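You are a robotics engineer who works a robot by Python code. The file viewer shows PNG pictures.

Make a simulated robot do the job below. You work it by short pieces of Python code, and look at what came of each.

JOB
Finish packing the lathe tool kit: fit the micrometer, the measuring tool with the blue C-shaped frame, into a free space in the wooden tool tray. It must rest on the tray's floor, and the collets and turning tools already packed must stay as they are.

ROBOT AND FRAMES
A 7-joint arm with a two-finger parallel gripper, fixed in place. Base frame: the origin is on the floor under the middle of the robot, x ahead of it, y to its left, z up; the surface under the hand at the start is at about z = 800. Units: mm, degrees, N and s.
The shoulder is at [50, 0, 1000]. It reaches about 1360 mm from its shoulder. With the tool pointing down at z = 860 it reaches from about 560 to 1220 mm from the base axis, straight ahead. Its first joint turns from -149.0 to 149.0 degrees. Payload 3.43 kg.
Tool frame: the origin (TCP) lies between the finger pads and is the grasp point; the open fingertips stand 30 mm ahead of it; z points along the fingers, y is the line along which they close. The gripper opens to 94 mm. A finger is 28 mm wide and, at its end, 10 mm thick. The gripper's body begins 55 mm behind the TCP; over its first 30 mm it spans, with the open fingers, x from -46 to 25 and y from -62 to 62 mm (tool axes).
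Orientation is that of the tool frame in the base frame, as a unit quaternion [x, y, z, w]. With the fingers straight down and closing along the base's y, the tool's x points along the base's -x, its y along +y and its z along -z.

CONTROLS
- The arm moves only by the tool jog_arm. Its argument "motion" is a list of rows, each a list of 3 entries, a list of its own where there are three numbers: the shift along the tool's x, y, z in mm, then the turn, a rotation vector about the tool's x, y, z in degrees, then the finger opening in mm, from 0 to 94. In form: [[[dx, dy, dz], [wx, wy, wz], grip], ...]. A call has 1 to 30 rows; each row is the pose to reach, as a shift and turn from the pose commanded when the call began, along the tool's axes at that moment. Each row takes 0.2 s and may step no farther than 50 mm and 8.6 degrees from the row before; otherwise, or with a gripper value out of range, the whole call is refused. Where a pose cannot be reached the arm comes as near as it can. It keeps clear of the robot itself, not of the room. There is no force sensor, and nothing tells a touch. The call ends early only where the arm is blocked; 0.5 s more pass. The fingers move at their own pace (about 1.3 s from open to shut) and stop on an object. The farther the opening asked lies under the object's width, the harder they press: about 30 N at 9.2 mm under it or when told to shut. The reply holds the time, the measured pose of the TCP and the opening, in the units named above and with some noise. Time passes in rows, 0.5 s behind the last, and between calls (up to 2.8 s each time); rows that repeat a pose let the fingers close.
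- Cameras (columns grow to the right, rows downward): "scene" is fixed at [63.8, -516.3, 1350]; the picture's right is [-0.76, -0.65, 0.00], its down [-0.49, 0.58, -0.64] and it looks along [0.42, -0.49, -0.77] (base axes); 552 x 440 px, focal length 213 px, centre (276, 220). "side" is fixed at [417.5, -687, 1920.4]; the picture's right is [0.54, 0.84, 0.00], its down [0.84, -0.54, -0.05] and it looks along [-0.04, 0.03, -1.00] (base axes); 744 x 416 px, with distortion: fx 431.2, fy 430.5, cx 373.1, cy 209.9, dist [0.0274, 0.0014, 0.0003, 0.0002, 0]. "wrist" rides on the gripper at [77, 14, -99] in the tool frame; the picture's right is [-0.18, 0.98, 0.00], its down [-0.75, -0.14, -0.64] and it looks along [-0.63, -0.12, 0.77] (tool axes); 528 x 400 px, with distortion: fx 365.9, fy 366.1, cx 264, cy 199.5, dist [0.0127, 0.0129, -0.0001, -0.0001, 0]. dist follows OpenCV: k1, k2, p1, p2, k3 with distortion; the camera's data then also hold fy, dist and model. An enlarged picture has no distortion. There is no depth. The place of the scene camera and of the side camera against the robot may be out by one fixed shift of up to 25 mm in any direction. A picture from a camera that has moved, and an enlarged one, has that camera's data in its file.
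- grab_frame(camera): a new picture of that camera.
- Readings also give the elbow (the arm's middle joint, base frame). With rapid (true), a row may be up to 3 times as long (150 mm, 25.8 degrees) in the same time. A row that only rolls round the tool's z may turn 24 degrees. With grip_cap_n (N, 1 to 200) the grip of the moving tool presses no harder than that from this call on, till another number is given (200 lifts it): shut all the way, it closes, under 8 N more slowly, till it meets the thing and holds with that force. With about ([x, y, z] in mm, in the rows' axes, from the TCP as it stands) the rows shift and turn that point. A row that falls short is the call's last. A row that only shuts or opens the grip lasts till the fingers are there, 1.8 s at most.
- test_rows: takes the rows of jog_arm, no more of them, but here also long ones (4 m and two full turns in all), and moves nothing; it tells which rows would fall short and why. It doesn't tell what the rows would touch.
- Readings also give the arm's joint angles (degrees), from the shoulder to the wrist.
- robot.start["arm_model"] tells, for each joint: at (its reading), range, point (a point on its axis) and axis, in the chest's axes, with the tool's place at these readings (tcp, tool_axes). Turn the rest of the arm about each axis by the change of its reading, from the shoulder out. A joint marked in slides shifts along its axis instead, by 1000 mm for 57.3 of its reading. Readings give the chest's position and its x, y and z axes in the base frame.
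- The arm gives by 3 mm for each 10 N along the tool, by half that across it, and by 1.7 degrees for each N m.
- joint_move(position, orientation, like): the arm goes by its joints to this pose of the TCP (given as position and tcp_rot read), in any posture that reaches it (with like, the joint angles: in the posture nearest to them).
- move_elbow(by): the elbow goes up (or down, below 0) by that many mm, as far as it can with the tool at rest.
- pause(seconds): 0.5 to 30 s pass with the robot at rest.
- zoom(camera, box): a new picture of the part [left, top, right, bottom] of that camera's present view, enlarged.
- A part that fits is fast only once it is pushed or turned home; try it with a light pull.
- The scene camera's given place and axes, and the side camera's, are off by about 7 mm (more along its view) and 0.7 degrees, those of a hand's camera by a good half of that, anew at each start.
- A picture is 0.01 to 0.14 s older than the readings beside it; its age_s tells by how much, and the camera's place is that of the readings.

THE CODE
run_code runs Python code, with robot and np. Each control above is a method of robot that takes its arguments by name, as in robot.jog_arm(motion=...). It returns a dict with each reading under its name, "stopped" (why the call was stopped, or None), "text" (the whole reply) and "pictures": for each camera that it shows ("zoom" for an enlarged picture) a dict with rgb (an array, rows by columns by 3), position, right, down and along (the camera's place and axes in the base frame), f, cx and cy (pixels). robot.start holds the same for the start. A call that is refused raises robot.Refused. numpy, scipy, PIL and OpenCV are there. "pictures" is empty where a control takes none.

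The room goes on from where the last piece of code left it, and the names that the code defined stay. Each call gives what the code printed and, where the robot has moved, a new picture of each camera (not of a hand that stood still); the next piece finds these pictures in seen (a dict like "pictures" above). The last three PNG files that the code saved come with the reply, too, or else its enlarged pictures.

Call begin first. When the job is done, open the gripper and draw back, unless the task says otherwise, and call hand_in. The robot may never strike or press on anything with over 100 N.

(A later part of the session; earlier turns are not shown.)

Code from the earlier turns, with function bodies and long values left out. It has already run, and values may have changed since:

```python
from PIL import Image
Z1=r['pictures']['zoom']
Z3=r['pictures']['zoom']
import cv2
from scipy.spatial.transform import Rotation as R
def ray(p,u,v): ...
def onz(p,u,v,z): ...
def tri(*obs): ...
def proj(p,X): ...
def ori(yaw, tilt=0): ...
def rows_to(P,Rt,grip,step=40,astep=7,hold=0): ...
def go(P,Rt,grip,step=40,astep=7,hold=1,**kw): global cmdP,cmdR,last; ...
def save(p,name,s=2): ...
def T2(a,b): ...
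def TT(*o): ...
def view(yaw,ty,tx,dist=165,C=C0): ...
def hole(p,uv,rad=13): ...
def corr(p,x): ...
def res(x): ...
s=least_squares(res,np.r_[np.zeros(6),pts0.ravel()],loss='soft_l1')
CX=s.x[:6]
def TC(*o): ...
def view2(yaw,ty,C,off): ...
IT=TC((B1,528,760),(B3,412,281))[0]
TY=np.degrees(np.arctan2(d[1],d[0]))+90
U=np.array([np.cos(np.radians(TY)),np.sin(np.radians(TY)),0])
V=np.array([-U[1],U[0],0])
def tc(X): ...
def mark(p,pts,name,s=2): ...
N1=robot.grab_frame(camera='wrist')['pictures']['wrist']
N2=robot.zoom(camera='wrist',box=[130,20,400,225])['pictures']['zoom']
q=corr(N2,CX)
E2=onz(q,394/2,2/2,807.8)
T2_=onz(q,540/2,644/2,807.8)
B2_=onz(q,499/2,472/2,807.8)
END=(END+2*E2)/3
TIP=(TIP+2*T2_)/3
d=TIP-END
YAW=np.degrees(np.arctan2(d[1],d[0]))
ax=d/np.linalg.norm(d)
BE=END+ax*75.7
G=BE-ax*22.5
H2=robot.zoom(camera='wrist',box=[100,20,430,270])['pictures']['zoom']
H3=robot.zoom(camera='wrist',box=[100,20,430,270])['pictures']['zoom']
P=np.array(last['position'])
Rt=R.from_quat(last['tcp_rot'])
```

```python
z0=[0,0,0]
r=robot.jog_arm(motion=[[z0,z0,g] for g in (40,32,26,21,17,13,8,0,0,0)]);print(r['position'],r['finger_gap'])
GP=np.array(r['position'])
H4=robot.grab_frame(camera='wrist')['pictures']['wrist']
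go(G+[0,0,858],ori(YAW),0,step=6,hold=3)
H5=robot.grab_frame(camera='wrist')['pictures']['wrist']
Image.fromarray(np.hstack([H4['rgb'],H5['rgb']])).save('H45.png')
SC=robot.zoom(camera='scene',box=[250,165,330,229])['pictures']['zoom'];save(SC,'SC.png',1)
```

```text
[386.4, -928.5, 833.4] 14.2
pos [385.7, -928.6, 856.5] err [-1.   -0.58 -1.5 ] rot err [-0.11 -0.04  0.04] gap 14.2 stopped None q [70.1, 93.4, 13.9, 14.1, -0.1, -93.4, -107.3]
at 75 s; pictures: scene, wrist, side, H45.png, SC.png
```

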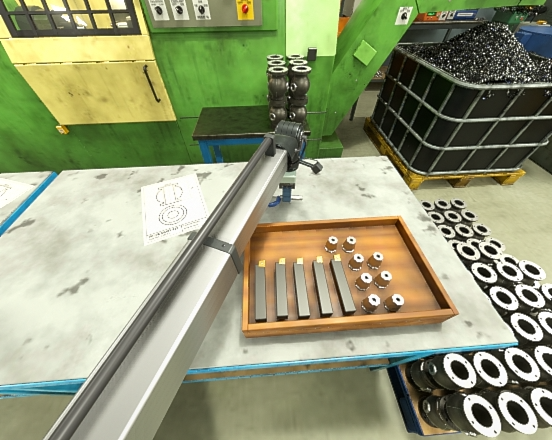

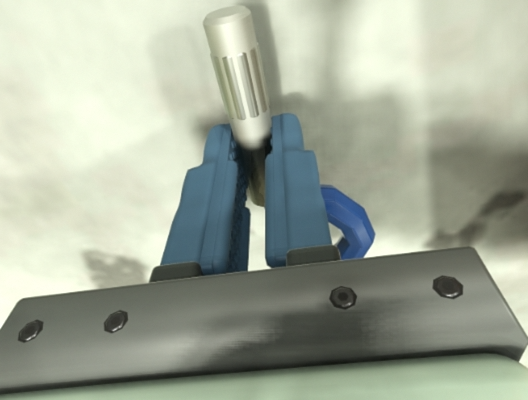

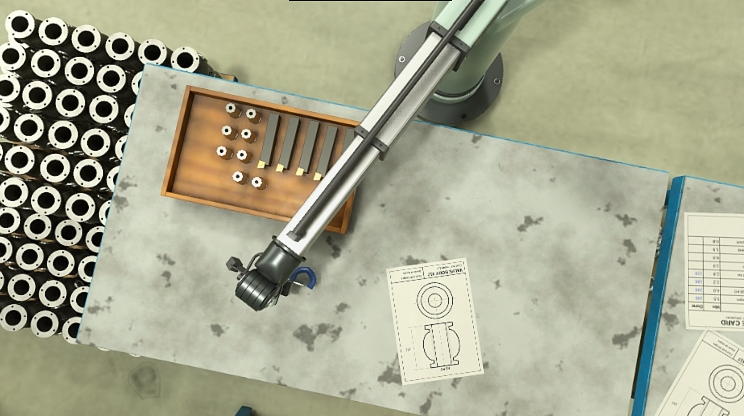

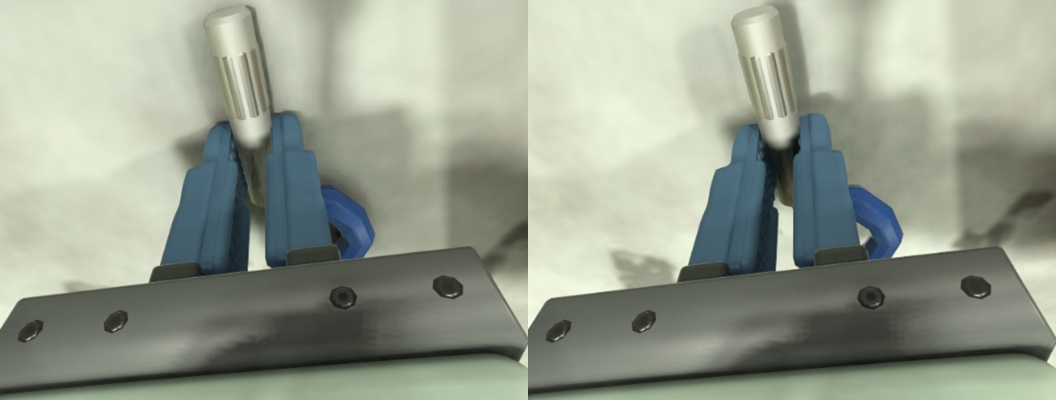

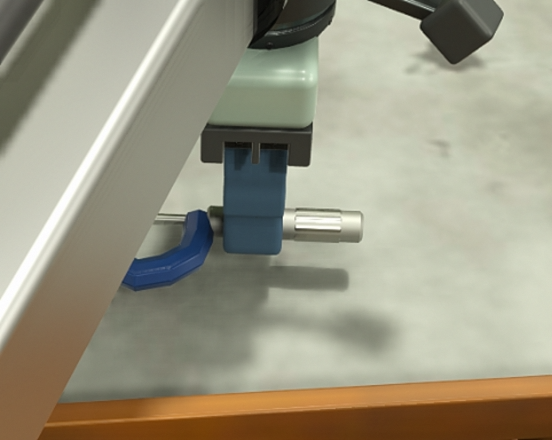

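```python
go(G+[0,0,950],ori(YAW),0,step=15,hold=1)
D=IT+U*(-113)+V*42;D[2]=0;print(D)
go(D+[0,0,950],ori(TY),0,step=18,astep=2,hold=4)
K1=robot.grab_frame(camera='wrist')['pictures']['wrist']
def tp(u,v,z): X=IT+U*u+V*v;X[2]=z;return X
outline=[tp(-113+a,42+b,847) for a,b in [(-53,0),(0,0),(22,0),(60,0),(82,0),(56,47),(82,25),(19,20)]]
mark(K1,outline+[tp(0,0,868),tp(-100,0,868),tp(-200,0,868)]+list(s.x[6:].reshape(-1,3)),'K1.png')
S2=robot.zoom(camera='side',box=[150,70,390,290])['pictures']['zoom'];save(S2,'S2.png',1)
SC=robot.zoom(camera='scene',box=[240,180,420,324])['pictures']['zoom'];save(SC,'SC.png',2)
```

```text
pos [386.4, -927.8, 949.7] err [-0.3   0.22 -0.3 ] rot err [-0.11 -0.04  0.04] gap 14.2 stopped None q [70.0, 98.7, 14.2, 14.4, -0.1, -98.7, -107.3]
[ 257.58 -786.24    0.  ]
pos [258.2, -787.2, 951.1] err [ 0.62 -0.96  1.1 ] rot err [-0.19  0.17  0.33] gap 14.2 stopped None q [75.2, 100.5, 9.3, 9.5, -0.2, -100.7, -120.0]
at 80 s; pictures: scene, wrist, side, K1.png, S2.png, SC.png
```

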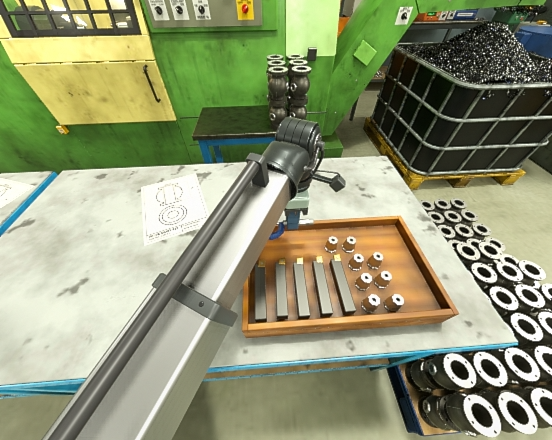

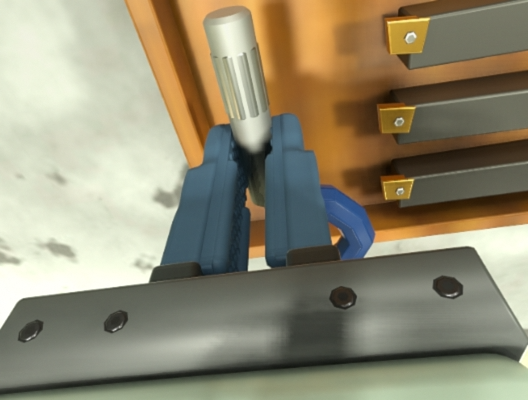

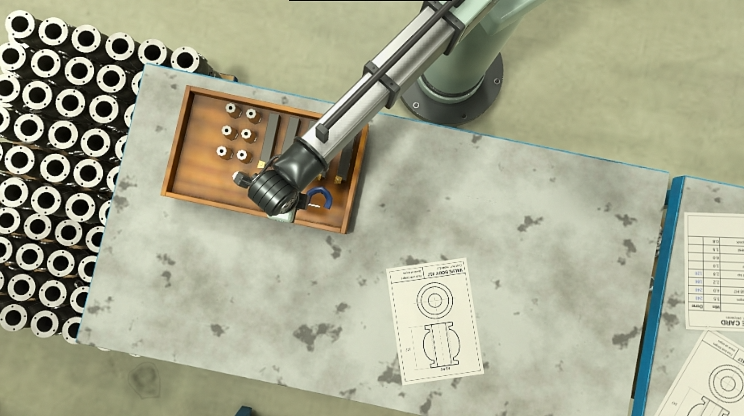

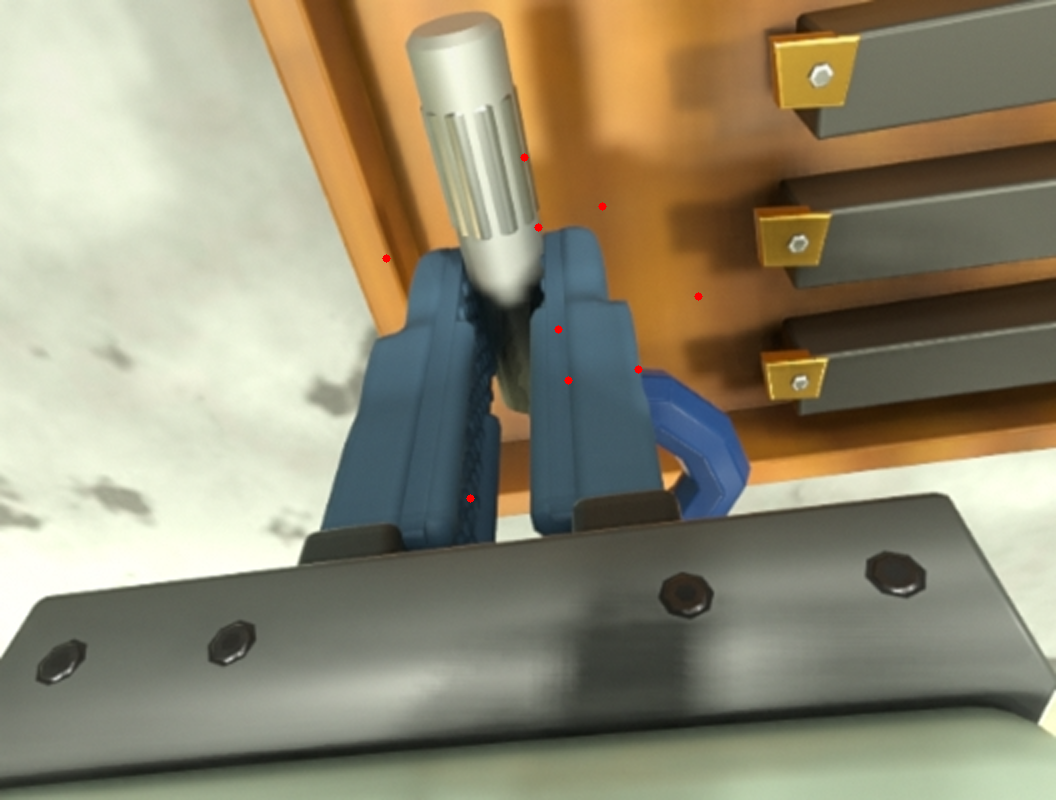

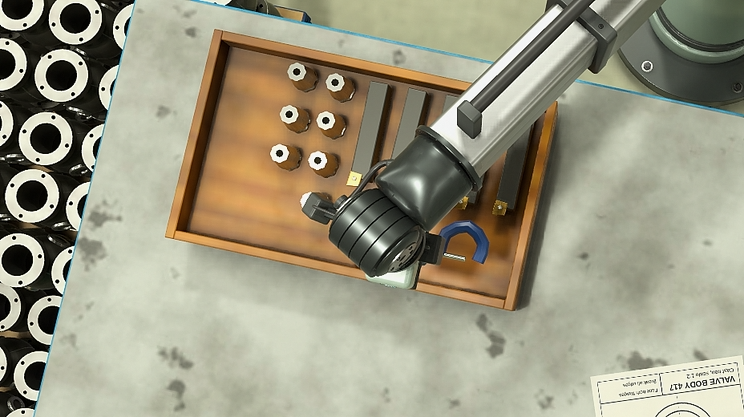

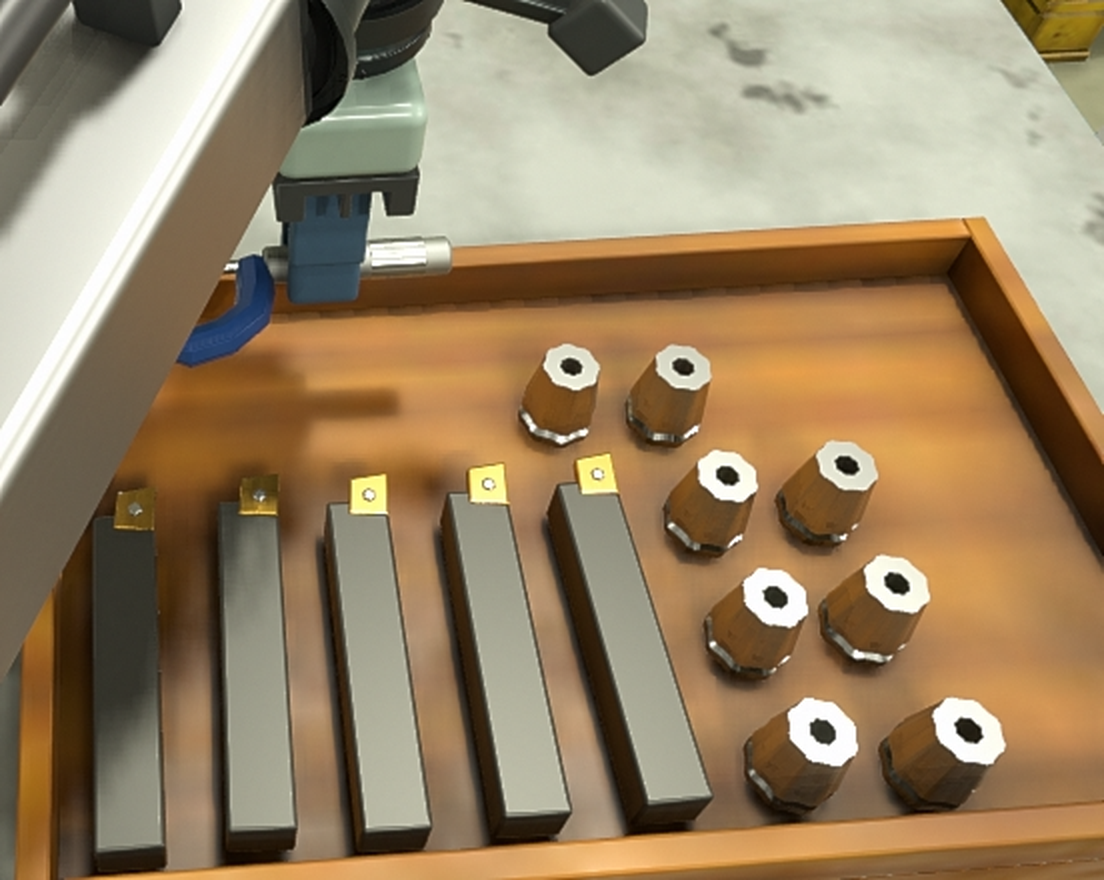

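```python
D=IT+U*(-113)+V*40;D[2]=0
go(D+[0,0,915],ori(TY),0,step=10,hold=2)
go(D+[0,0,884],ori(TY),0,step=6,hold=3)
K2=robot.grab_frame(camera='wrist')['pictures']['wrist'];save(K2,'K2.png')
q=corr(K1,CX)
for uv in [(770,35),(779,108),(755,208),(761,266),(762,352)]: print(tc(onz(q,uv[0]/2,uv[1]/2,866)))
print('apex',tc(onz(corr(K2,CX),374,236,last['position'][2]-25)))
S2=robot.zoom(camera='side',box=[260,150,370,240])['pictures']['zoom'];save(S2,'S2.png',1)
SC=robot.zoom(camera='scene',box=[255,205,345,277])['pictures']['zoom'];save(SC,'SC.png',2)
```

```text
pos [260.0, -787.6, 914.3] err [ 1.    0.05 -0.7 ] rot err [-0.19  0.17  0.33] gap 14.2 stopped None q [75.1, 98.0, 9.2, 9.3, -0.2, -98.2, -119.9]
pos [259.1, -787.8, 884.3] err [ 0.1  -0.15  0.3 ] rot err [-0.19  0.17  0.33] gap 14.2 stopped None q [75.1, 95.9, 9.1, 9.2, -0.2, -96.0, -119.9]
[-137.74  105.23  866.  ]
[-120.44  107.8   866.  ]
[-94.72 102.19 866.  ]
[-76.35 104.   866.  ]
[-45.34 104.64 866.  ]
apex [-56.67  84.98 859.3 ]
at 83 s; pictures: scene, wrist, side, K2.png, S2.png, SC.png
```

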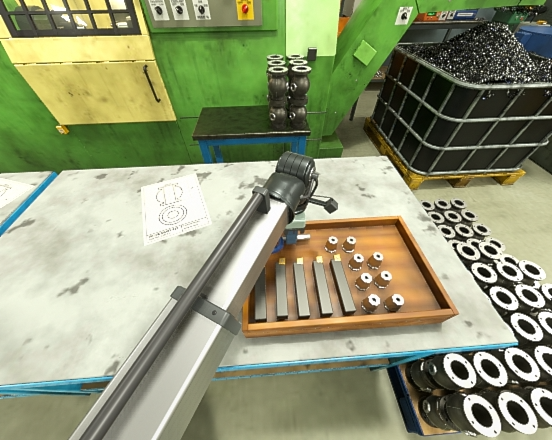

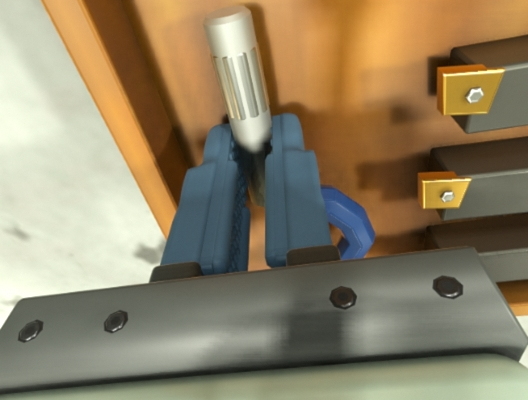

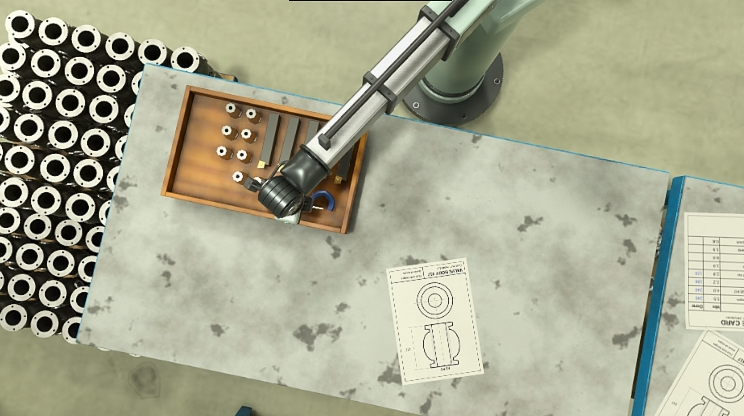

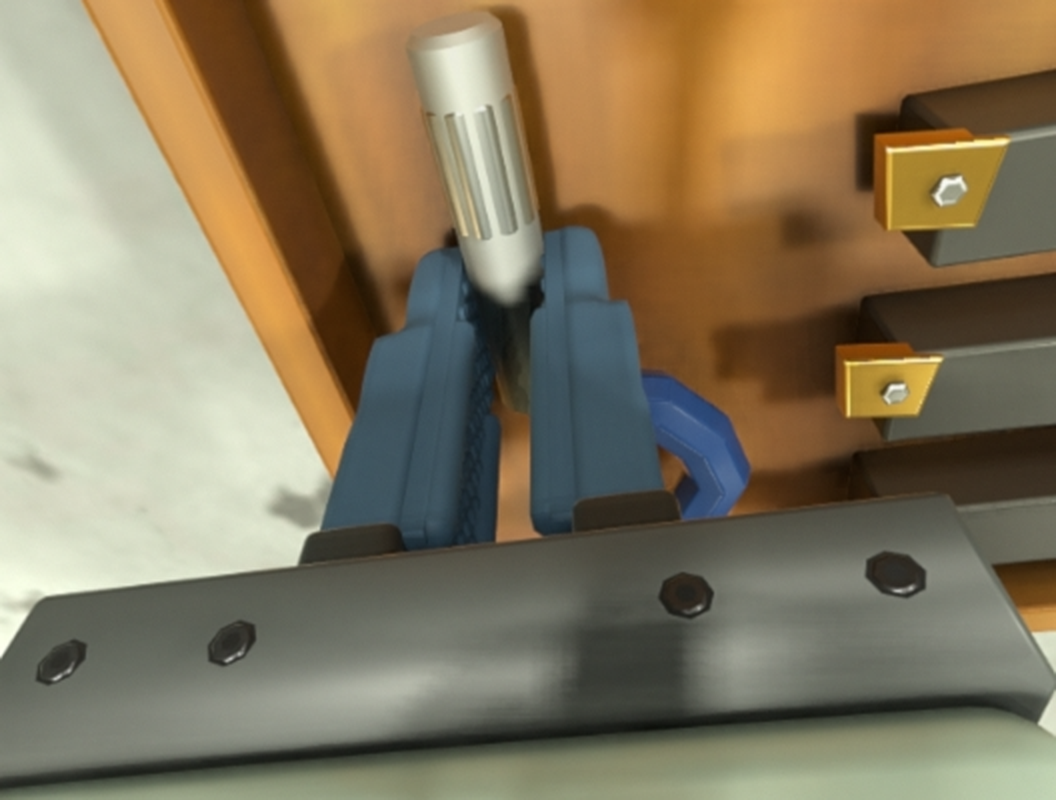

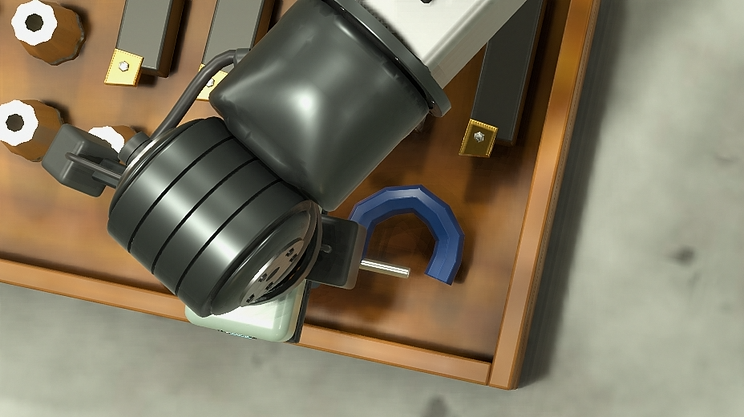

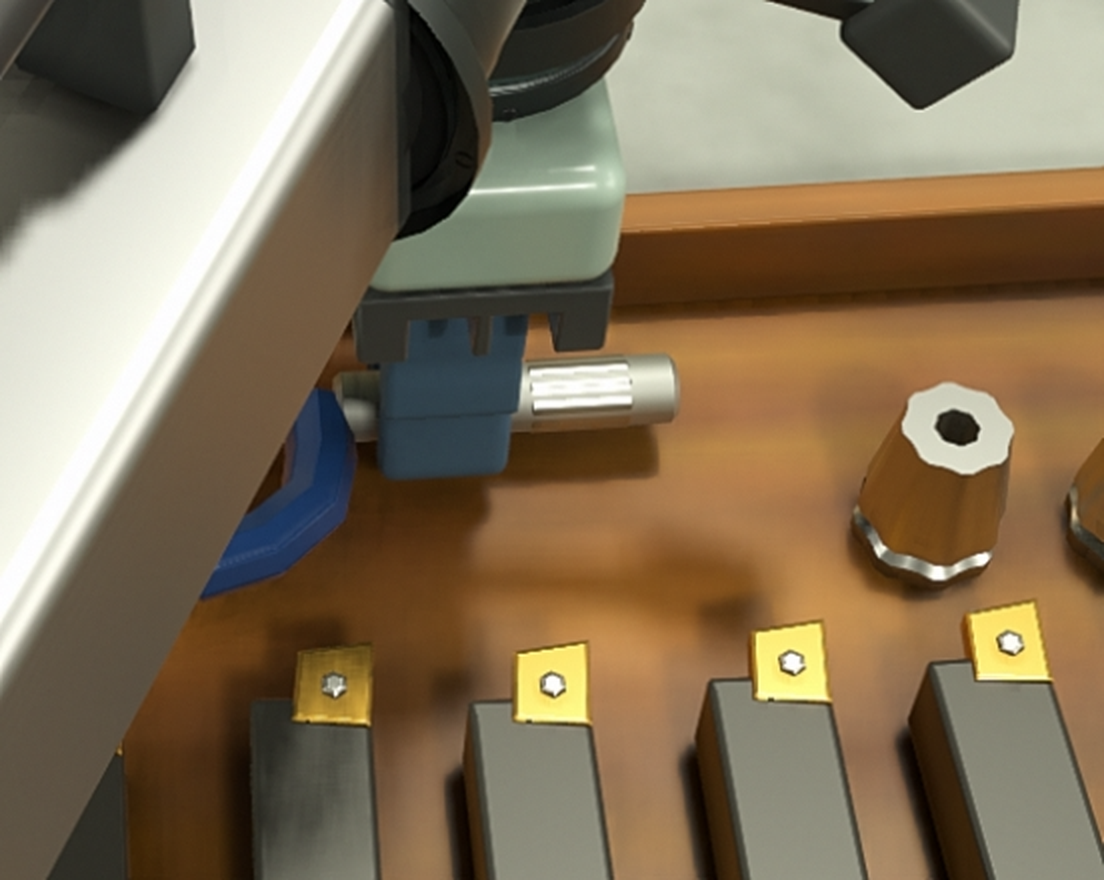

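```python
def zs(n=4):
    v=[robot.pause(seconds=0.5) for _ in range(n)]
    return np.mean([x['position'][2] for x in v]),np.mean([x['joint angles'][1] for x in v])
crops=[]
for z in (877,874,872,870.5):
    go(D+[0,0,z],ori(TY),0,step=2,hold=1)
    m=zs(3);print('cmd',z,'meas',m,'diff',m[0]-z)
    p=robot.zoom(camera='scene',box=[275,222,325,262])['pictures']['zoom'];crops.append(p['rgb'])
    if m[0]-z>1.5: break
while len(crops)<4: crops.append(np.zeros_like(crops[0]))
Image.fromarray(np.vstack([np.hstack(crops[:2]),np.hstack(crops[2:])])).save('desc.png')
K3=robot.grab_frame(camera='wrist')['pictures']['wrist'];save(K3,'K3.png')
```

```text
pos [259.8, -788.3, 877.3] err [ 0.8  -0.65  0.3 ] rot err [-0.19  0.17  0.33] gap 14.2 stopped None q [75.1, 95.4, 9.1, 9.2, -0.2, -95.6, -119.9]
cmd 877 meas (np.float64(877.2999999999998), np.float64(95.40000000000002)) diff 0.29999999999984084
pos [258.5, -787.7, 873.5] err [-0.5  -0.05 -0.5 ] rot err [-0.19  0.17  0.33] gap 14.2 stopped None q [75.1, 95.2, 9.0, 9.2, -0.2, -95.3, -119.9]
cmd 874 meas (np.float64(873.6), np.float64(95.2)) diff -0.39999999999997726
pos [258.4, -788.3, 872.8] err [-0.6  -0.65  0.8 ] rot err [-0.06 -0.15 -0.03] gap 14.2 stopped None q [75.1, 95.1, 9.0, 9.2, 0.0, -95.3, -120.3]
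cmd 872 meas (np.float64(872.7999999999998), np.float64(95.09999999999998)) diff 0.7999999999998408
pos [258.3, -788.3, 872.8] err [-0.7  -0.65  2.3 ] rot err [-0.12 -0.3  -0.03] gap 14.2 stopped None q [75.2, 95.1, 9.1, 9.2, 0.1, -95.3, -120.4]
cmd 870.5 meas (np.float64(872.7999999999998), np.float64(95.09999999999998)) diff 2.299999999999841
at 92 s; pictures: scene, wrist, side, desc.png, K3.png
```

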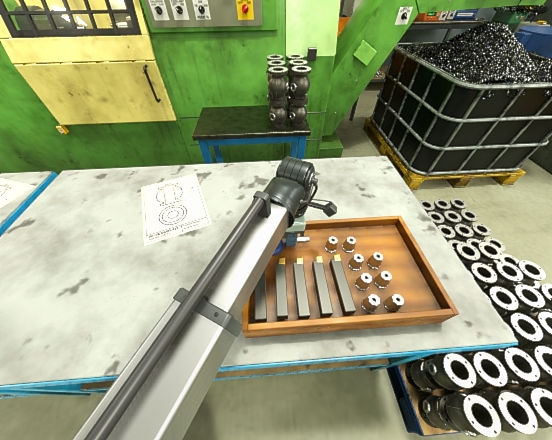

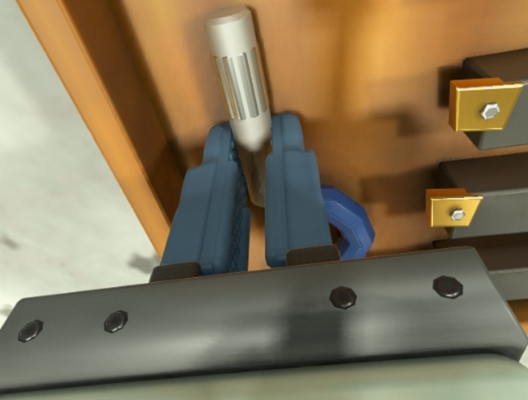

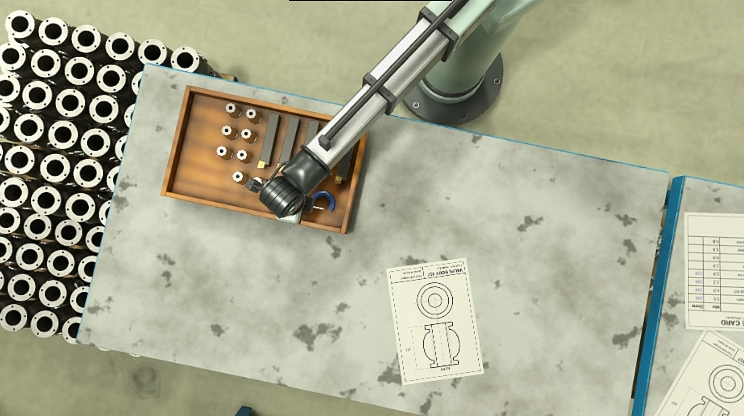

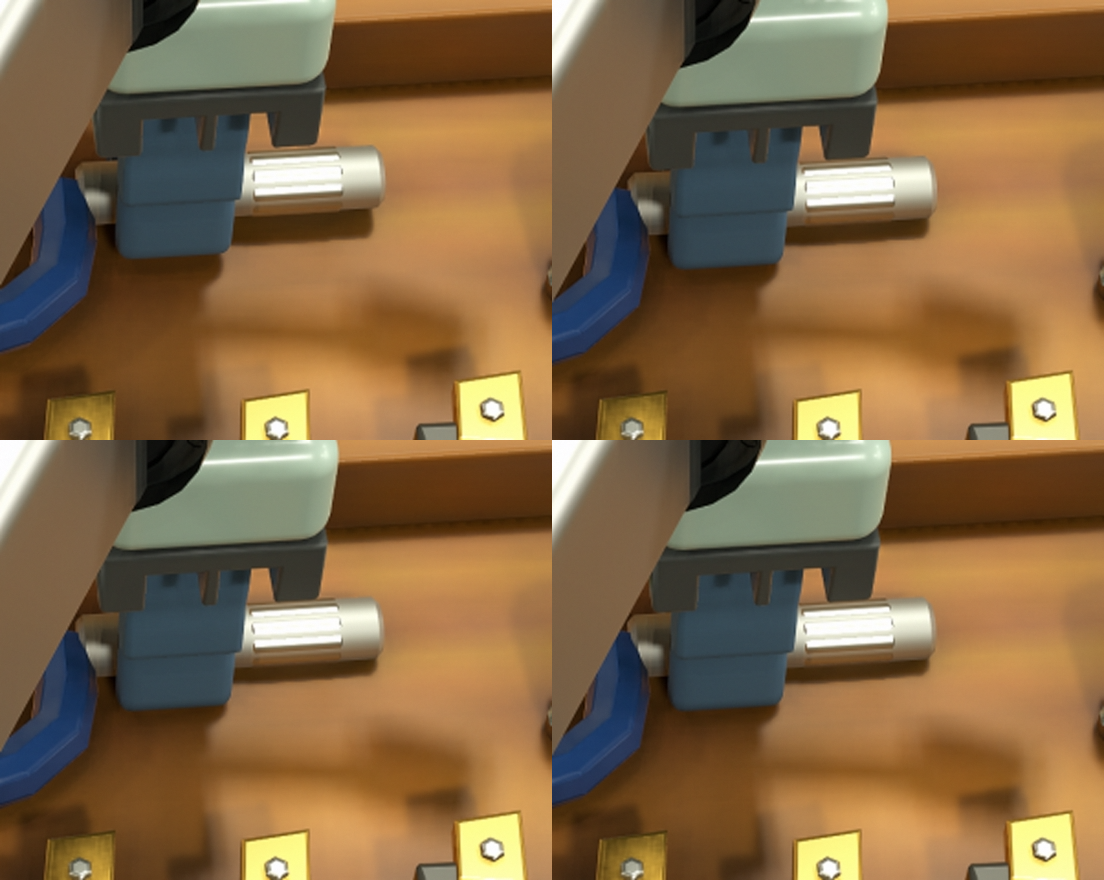

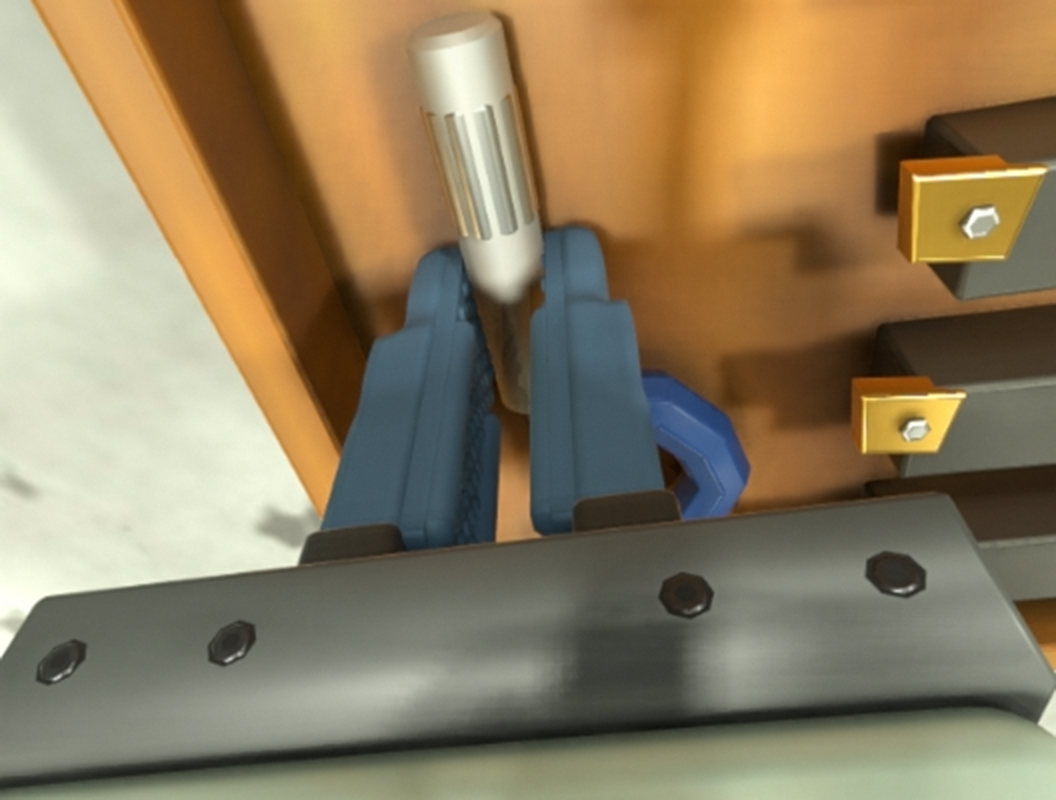

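```python
go(D+[0,0,872.3],ori(TY),0,step=2,hold=1)
r=robot.jog_arm(motion=[[z0,z0,g] for g in (12,18,22,26,28,28,28,28)]);print(r['position'],r['finger_gap'])
K4=robot.grab_frame(camera='wrist')['pictures']['wrist'];save(K4,'K4.png',1)
assert r['finger_gap']>24
go(D+[0,0,905],ori(TY),28,step=6,hold=1)
go(D+[0,0,975],ori(TY),28,step=20,hold=1)
go(D-U*50+[0,0,1010],ori(TY),94,step=20,hold=5)
K5=robot.grab_frame(camera='wrist')['pictures']['wrist'];save(K5,'K5.png')
```

```text
pos [258.3, -788.2, 872.8] err [-0.7  -0.55  0.5 ] rot err [-0.06 -0.15 -0.03] gap 14.2 stopped None q [75.1, 95.1, 9.0, 9.2, 0.0, -95.3, -120.4]
[258.0, -788.5, 872.8] 28.6
pos [259.7, -788.0, 904.1] err [ 0.7  -0.35 -0.9 ] rot err [-0.12 -0.3  -0.03] gap 28.6 stopped None q [75.2, 97.3, 9.2, 9.3, 0.1, -97.5, -120.4]
pos [257.3, -787.1, 974.6] err [-1.7   0.55 -0.4 ] rot err [-0.06 -0.15 -0.03] gap 28.6 stopped None q [75.2, 102.1, 9.5, 9.6, 0.1, -102.3, -120.3]
pos [223.2, -822.4, 1011.6] err [-0.54  0.7   1.6 ] rot err [-0.12 -0.3  -0.03] gap 93.8 stopped None q [78.1, 104.1, 10.5, 10.6, 0.1, -104.3, -123.3]
at 100 s; pictures: scene, wrist, side, K4.png, K5.png
```

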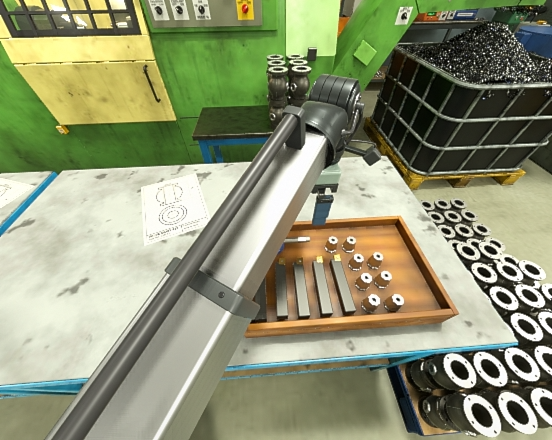

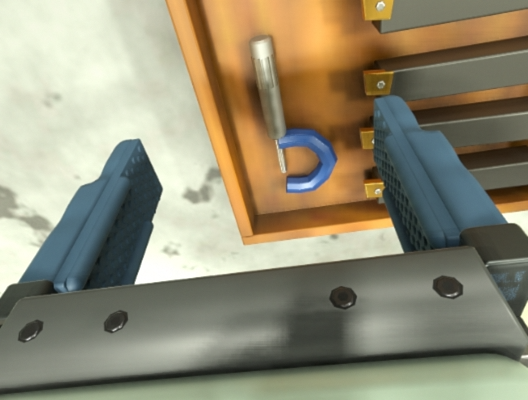

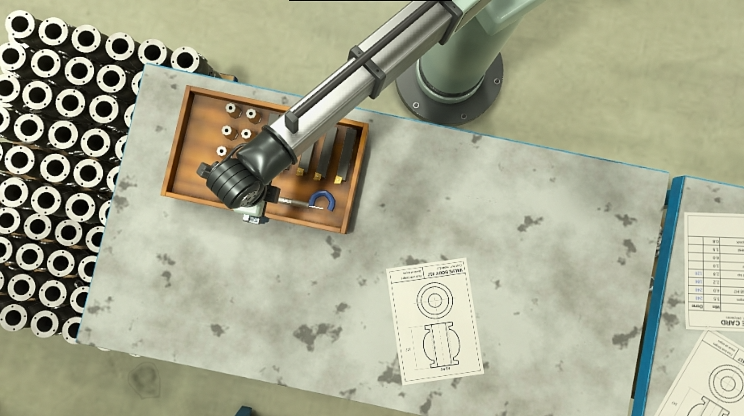

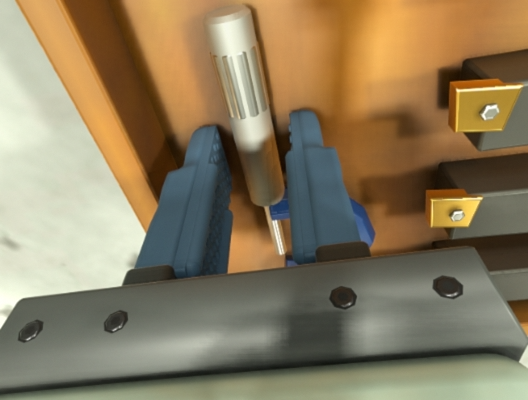

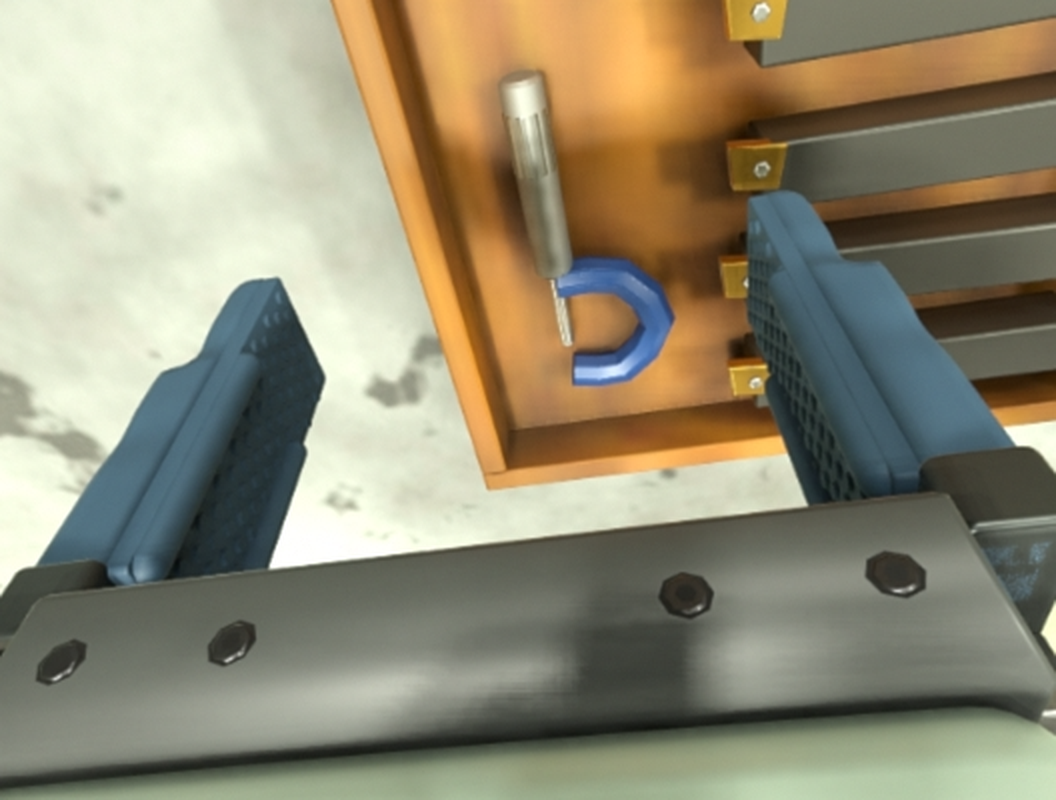

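```python
go([300,-830,1110],ori(40),94)
go([816,-556,1110],ori(0),94)
robot.pause(seconds=4)
F1=robot.zoom(camera='side',box=[150,70,390,290])['pictures']['zoom']
F3=robot.zoom(camera='scene',box=[230,190,470,345])['pictures']['zoom']
Image.fromarray(np.vstack([Z1['rgb'],F1['rgb'],cv2.absdiff(Z1['rgb'],F1['rgb'])])).save('cmp_side.png')
Image.fromarray(np.hstack([Z3['rgb'],F3['rgb']])).save('cmp_scene.png')
```

```text
pos [299.7, -830.9, 1110.6] err [-0.3 -0.9  0.6] rot err [-0.15  0.07 -0.13] gap 93.8 stopped None q [73.2, 109.7, 12.0, 12.2, -0.1, -109.8, -113.4]
pos [817.4, -555.7, 1110.4] err [1.4 0.3 0.4] rot err [-0.11  0.23 -0.11] gap 93.8 stopped None q [35.9, 108.1, 14.2, 14.3, 0.0, -108.3, -36.2]
at 109 s; pictures: scene, wrist, side, cmp_side.png, cmp_scene.png
```

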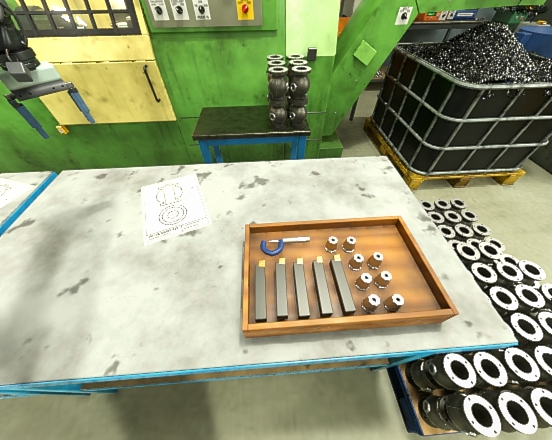

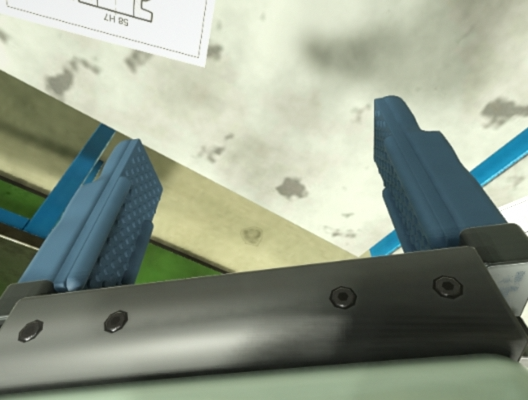

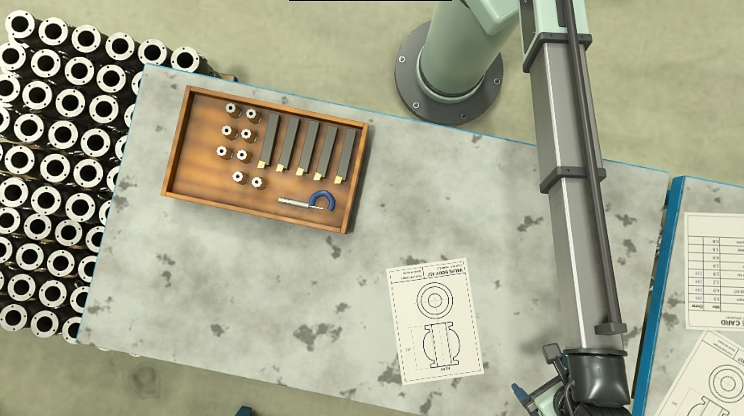

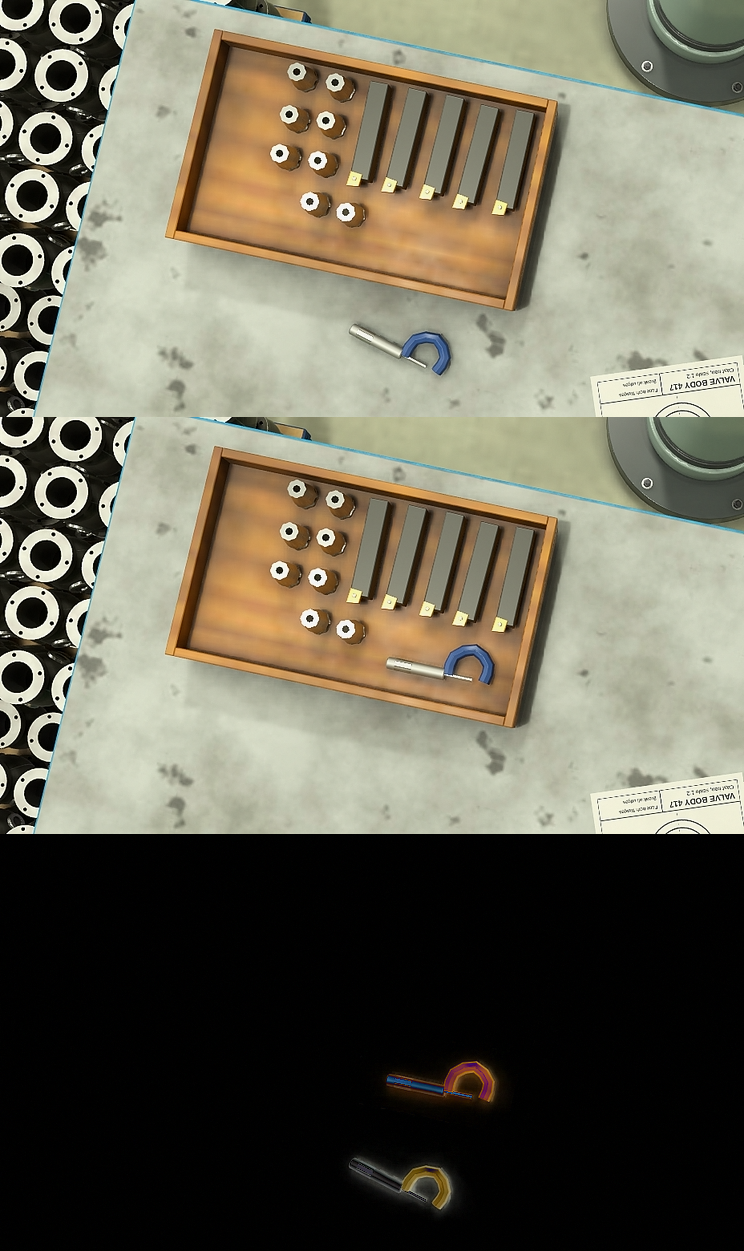

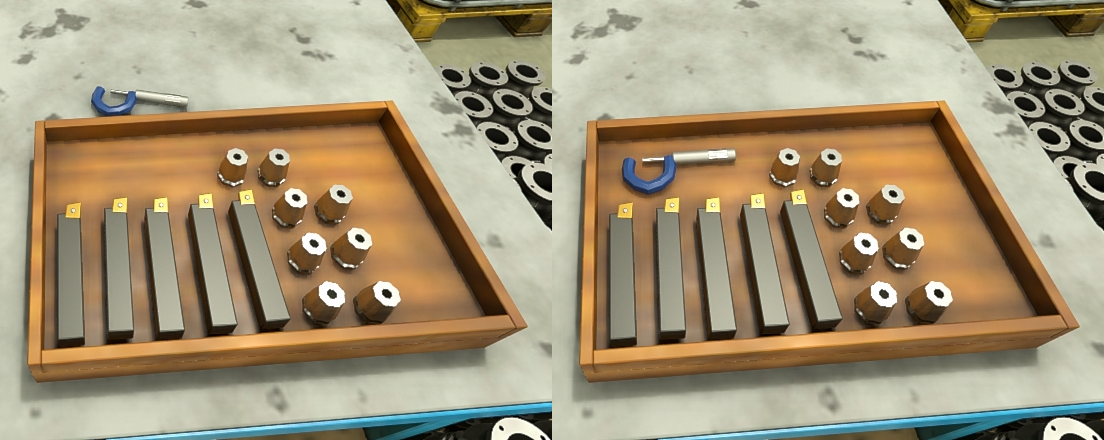

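```python
a=robot.grab_frame(camera='scene')['pictures']['scene']['rgb'];b=robot.grab_frame(camera='side')['pictures']['side']['rgb']
da=cv2.absdiff(a,robot.start['pictures']['scene']['rgb']);db=cv2.absdiff(b,robot.start['pictures']['side']['rgb'])
Image.fromarray(np.hstack([np.clip(da.astype(int)*2,0,255).astype('uint8'),np.pad(np.clip(db.astype(int)*2,0,255).astype('uint8'),((0,24),(0,0),(0,0)))])).save('full_diff.png')
```

```text
at 109 s; pictures: full_diff.png
```

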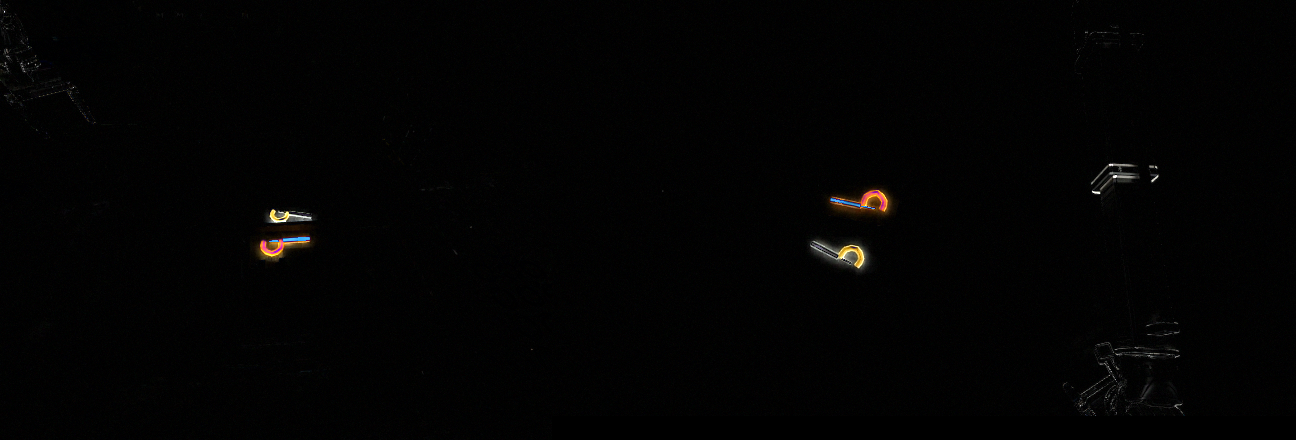

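Request:
hand_in()

```text
Handed in.
```

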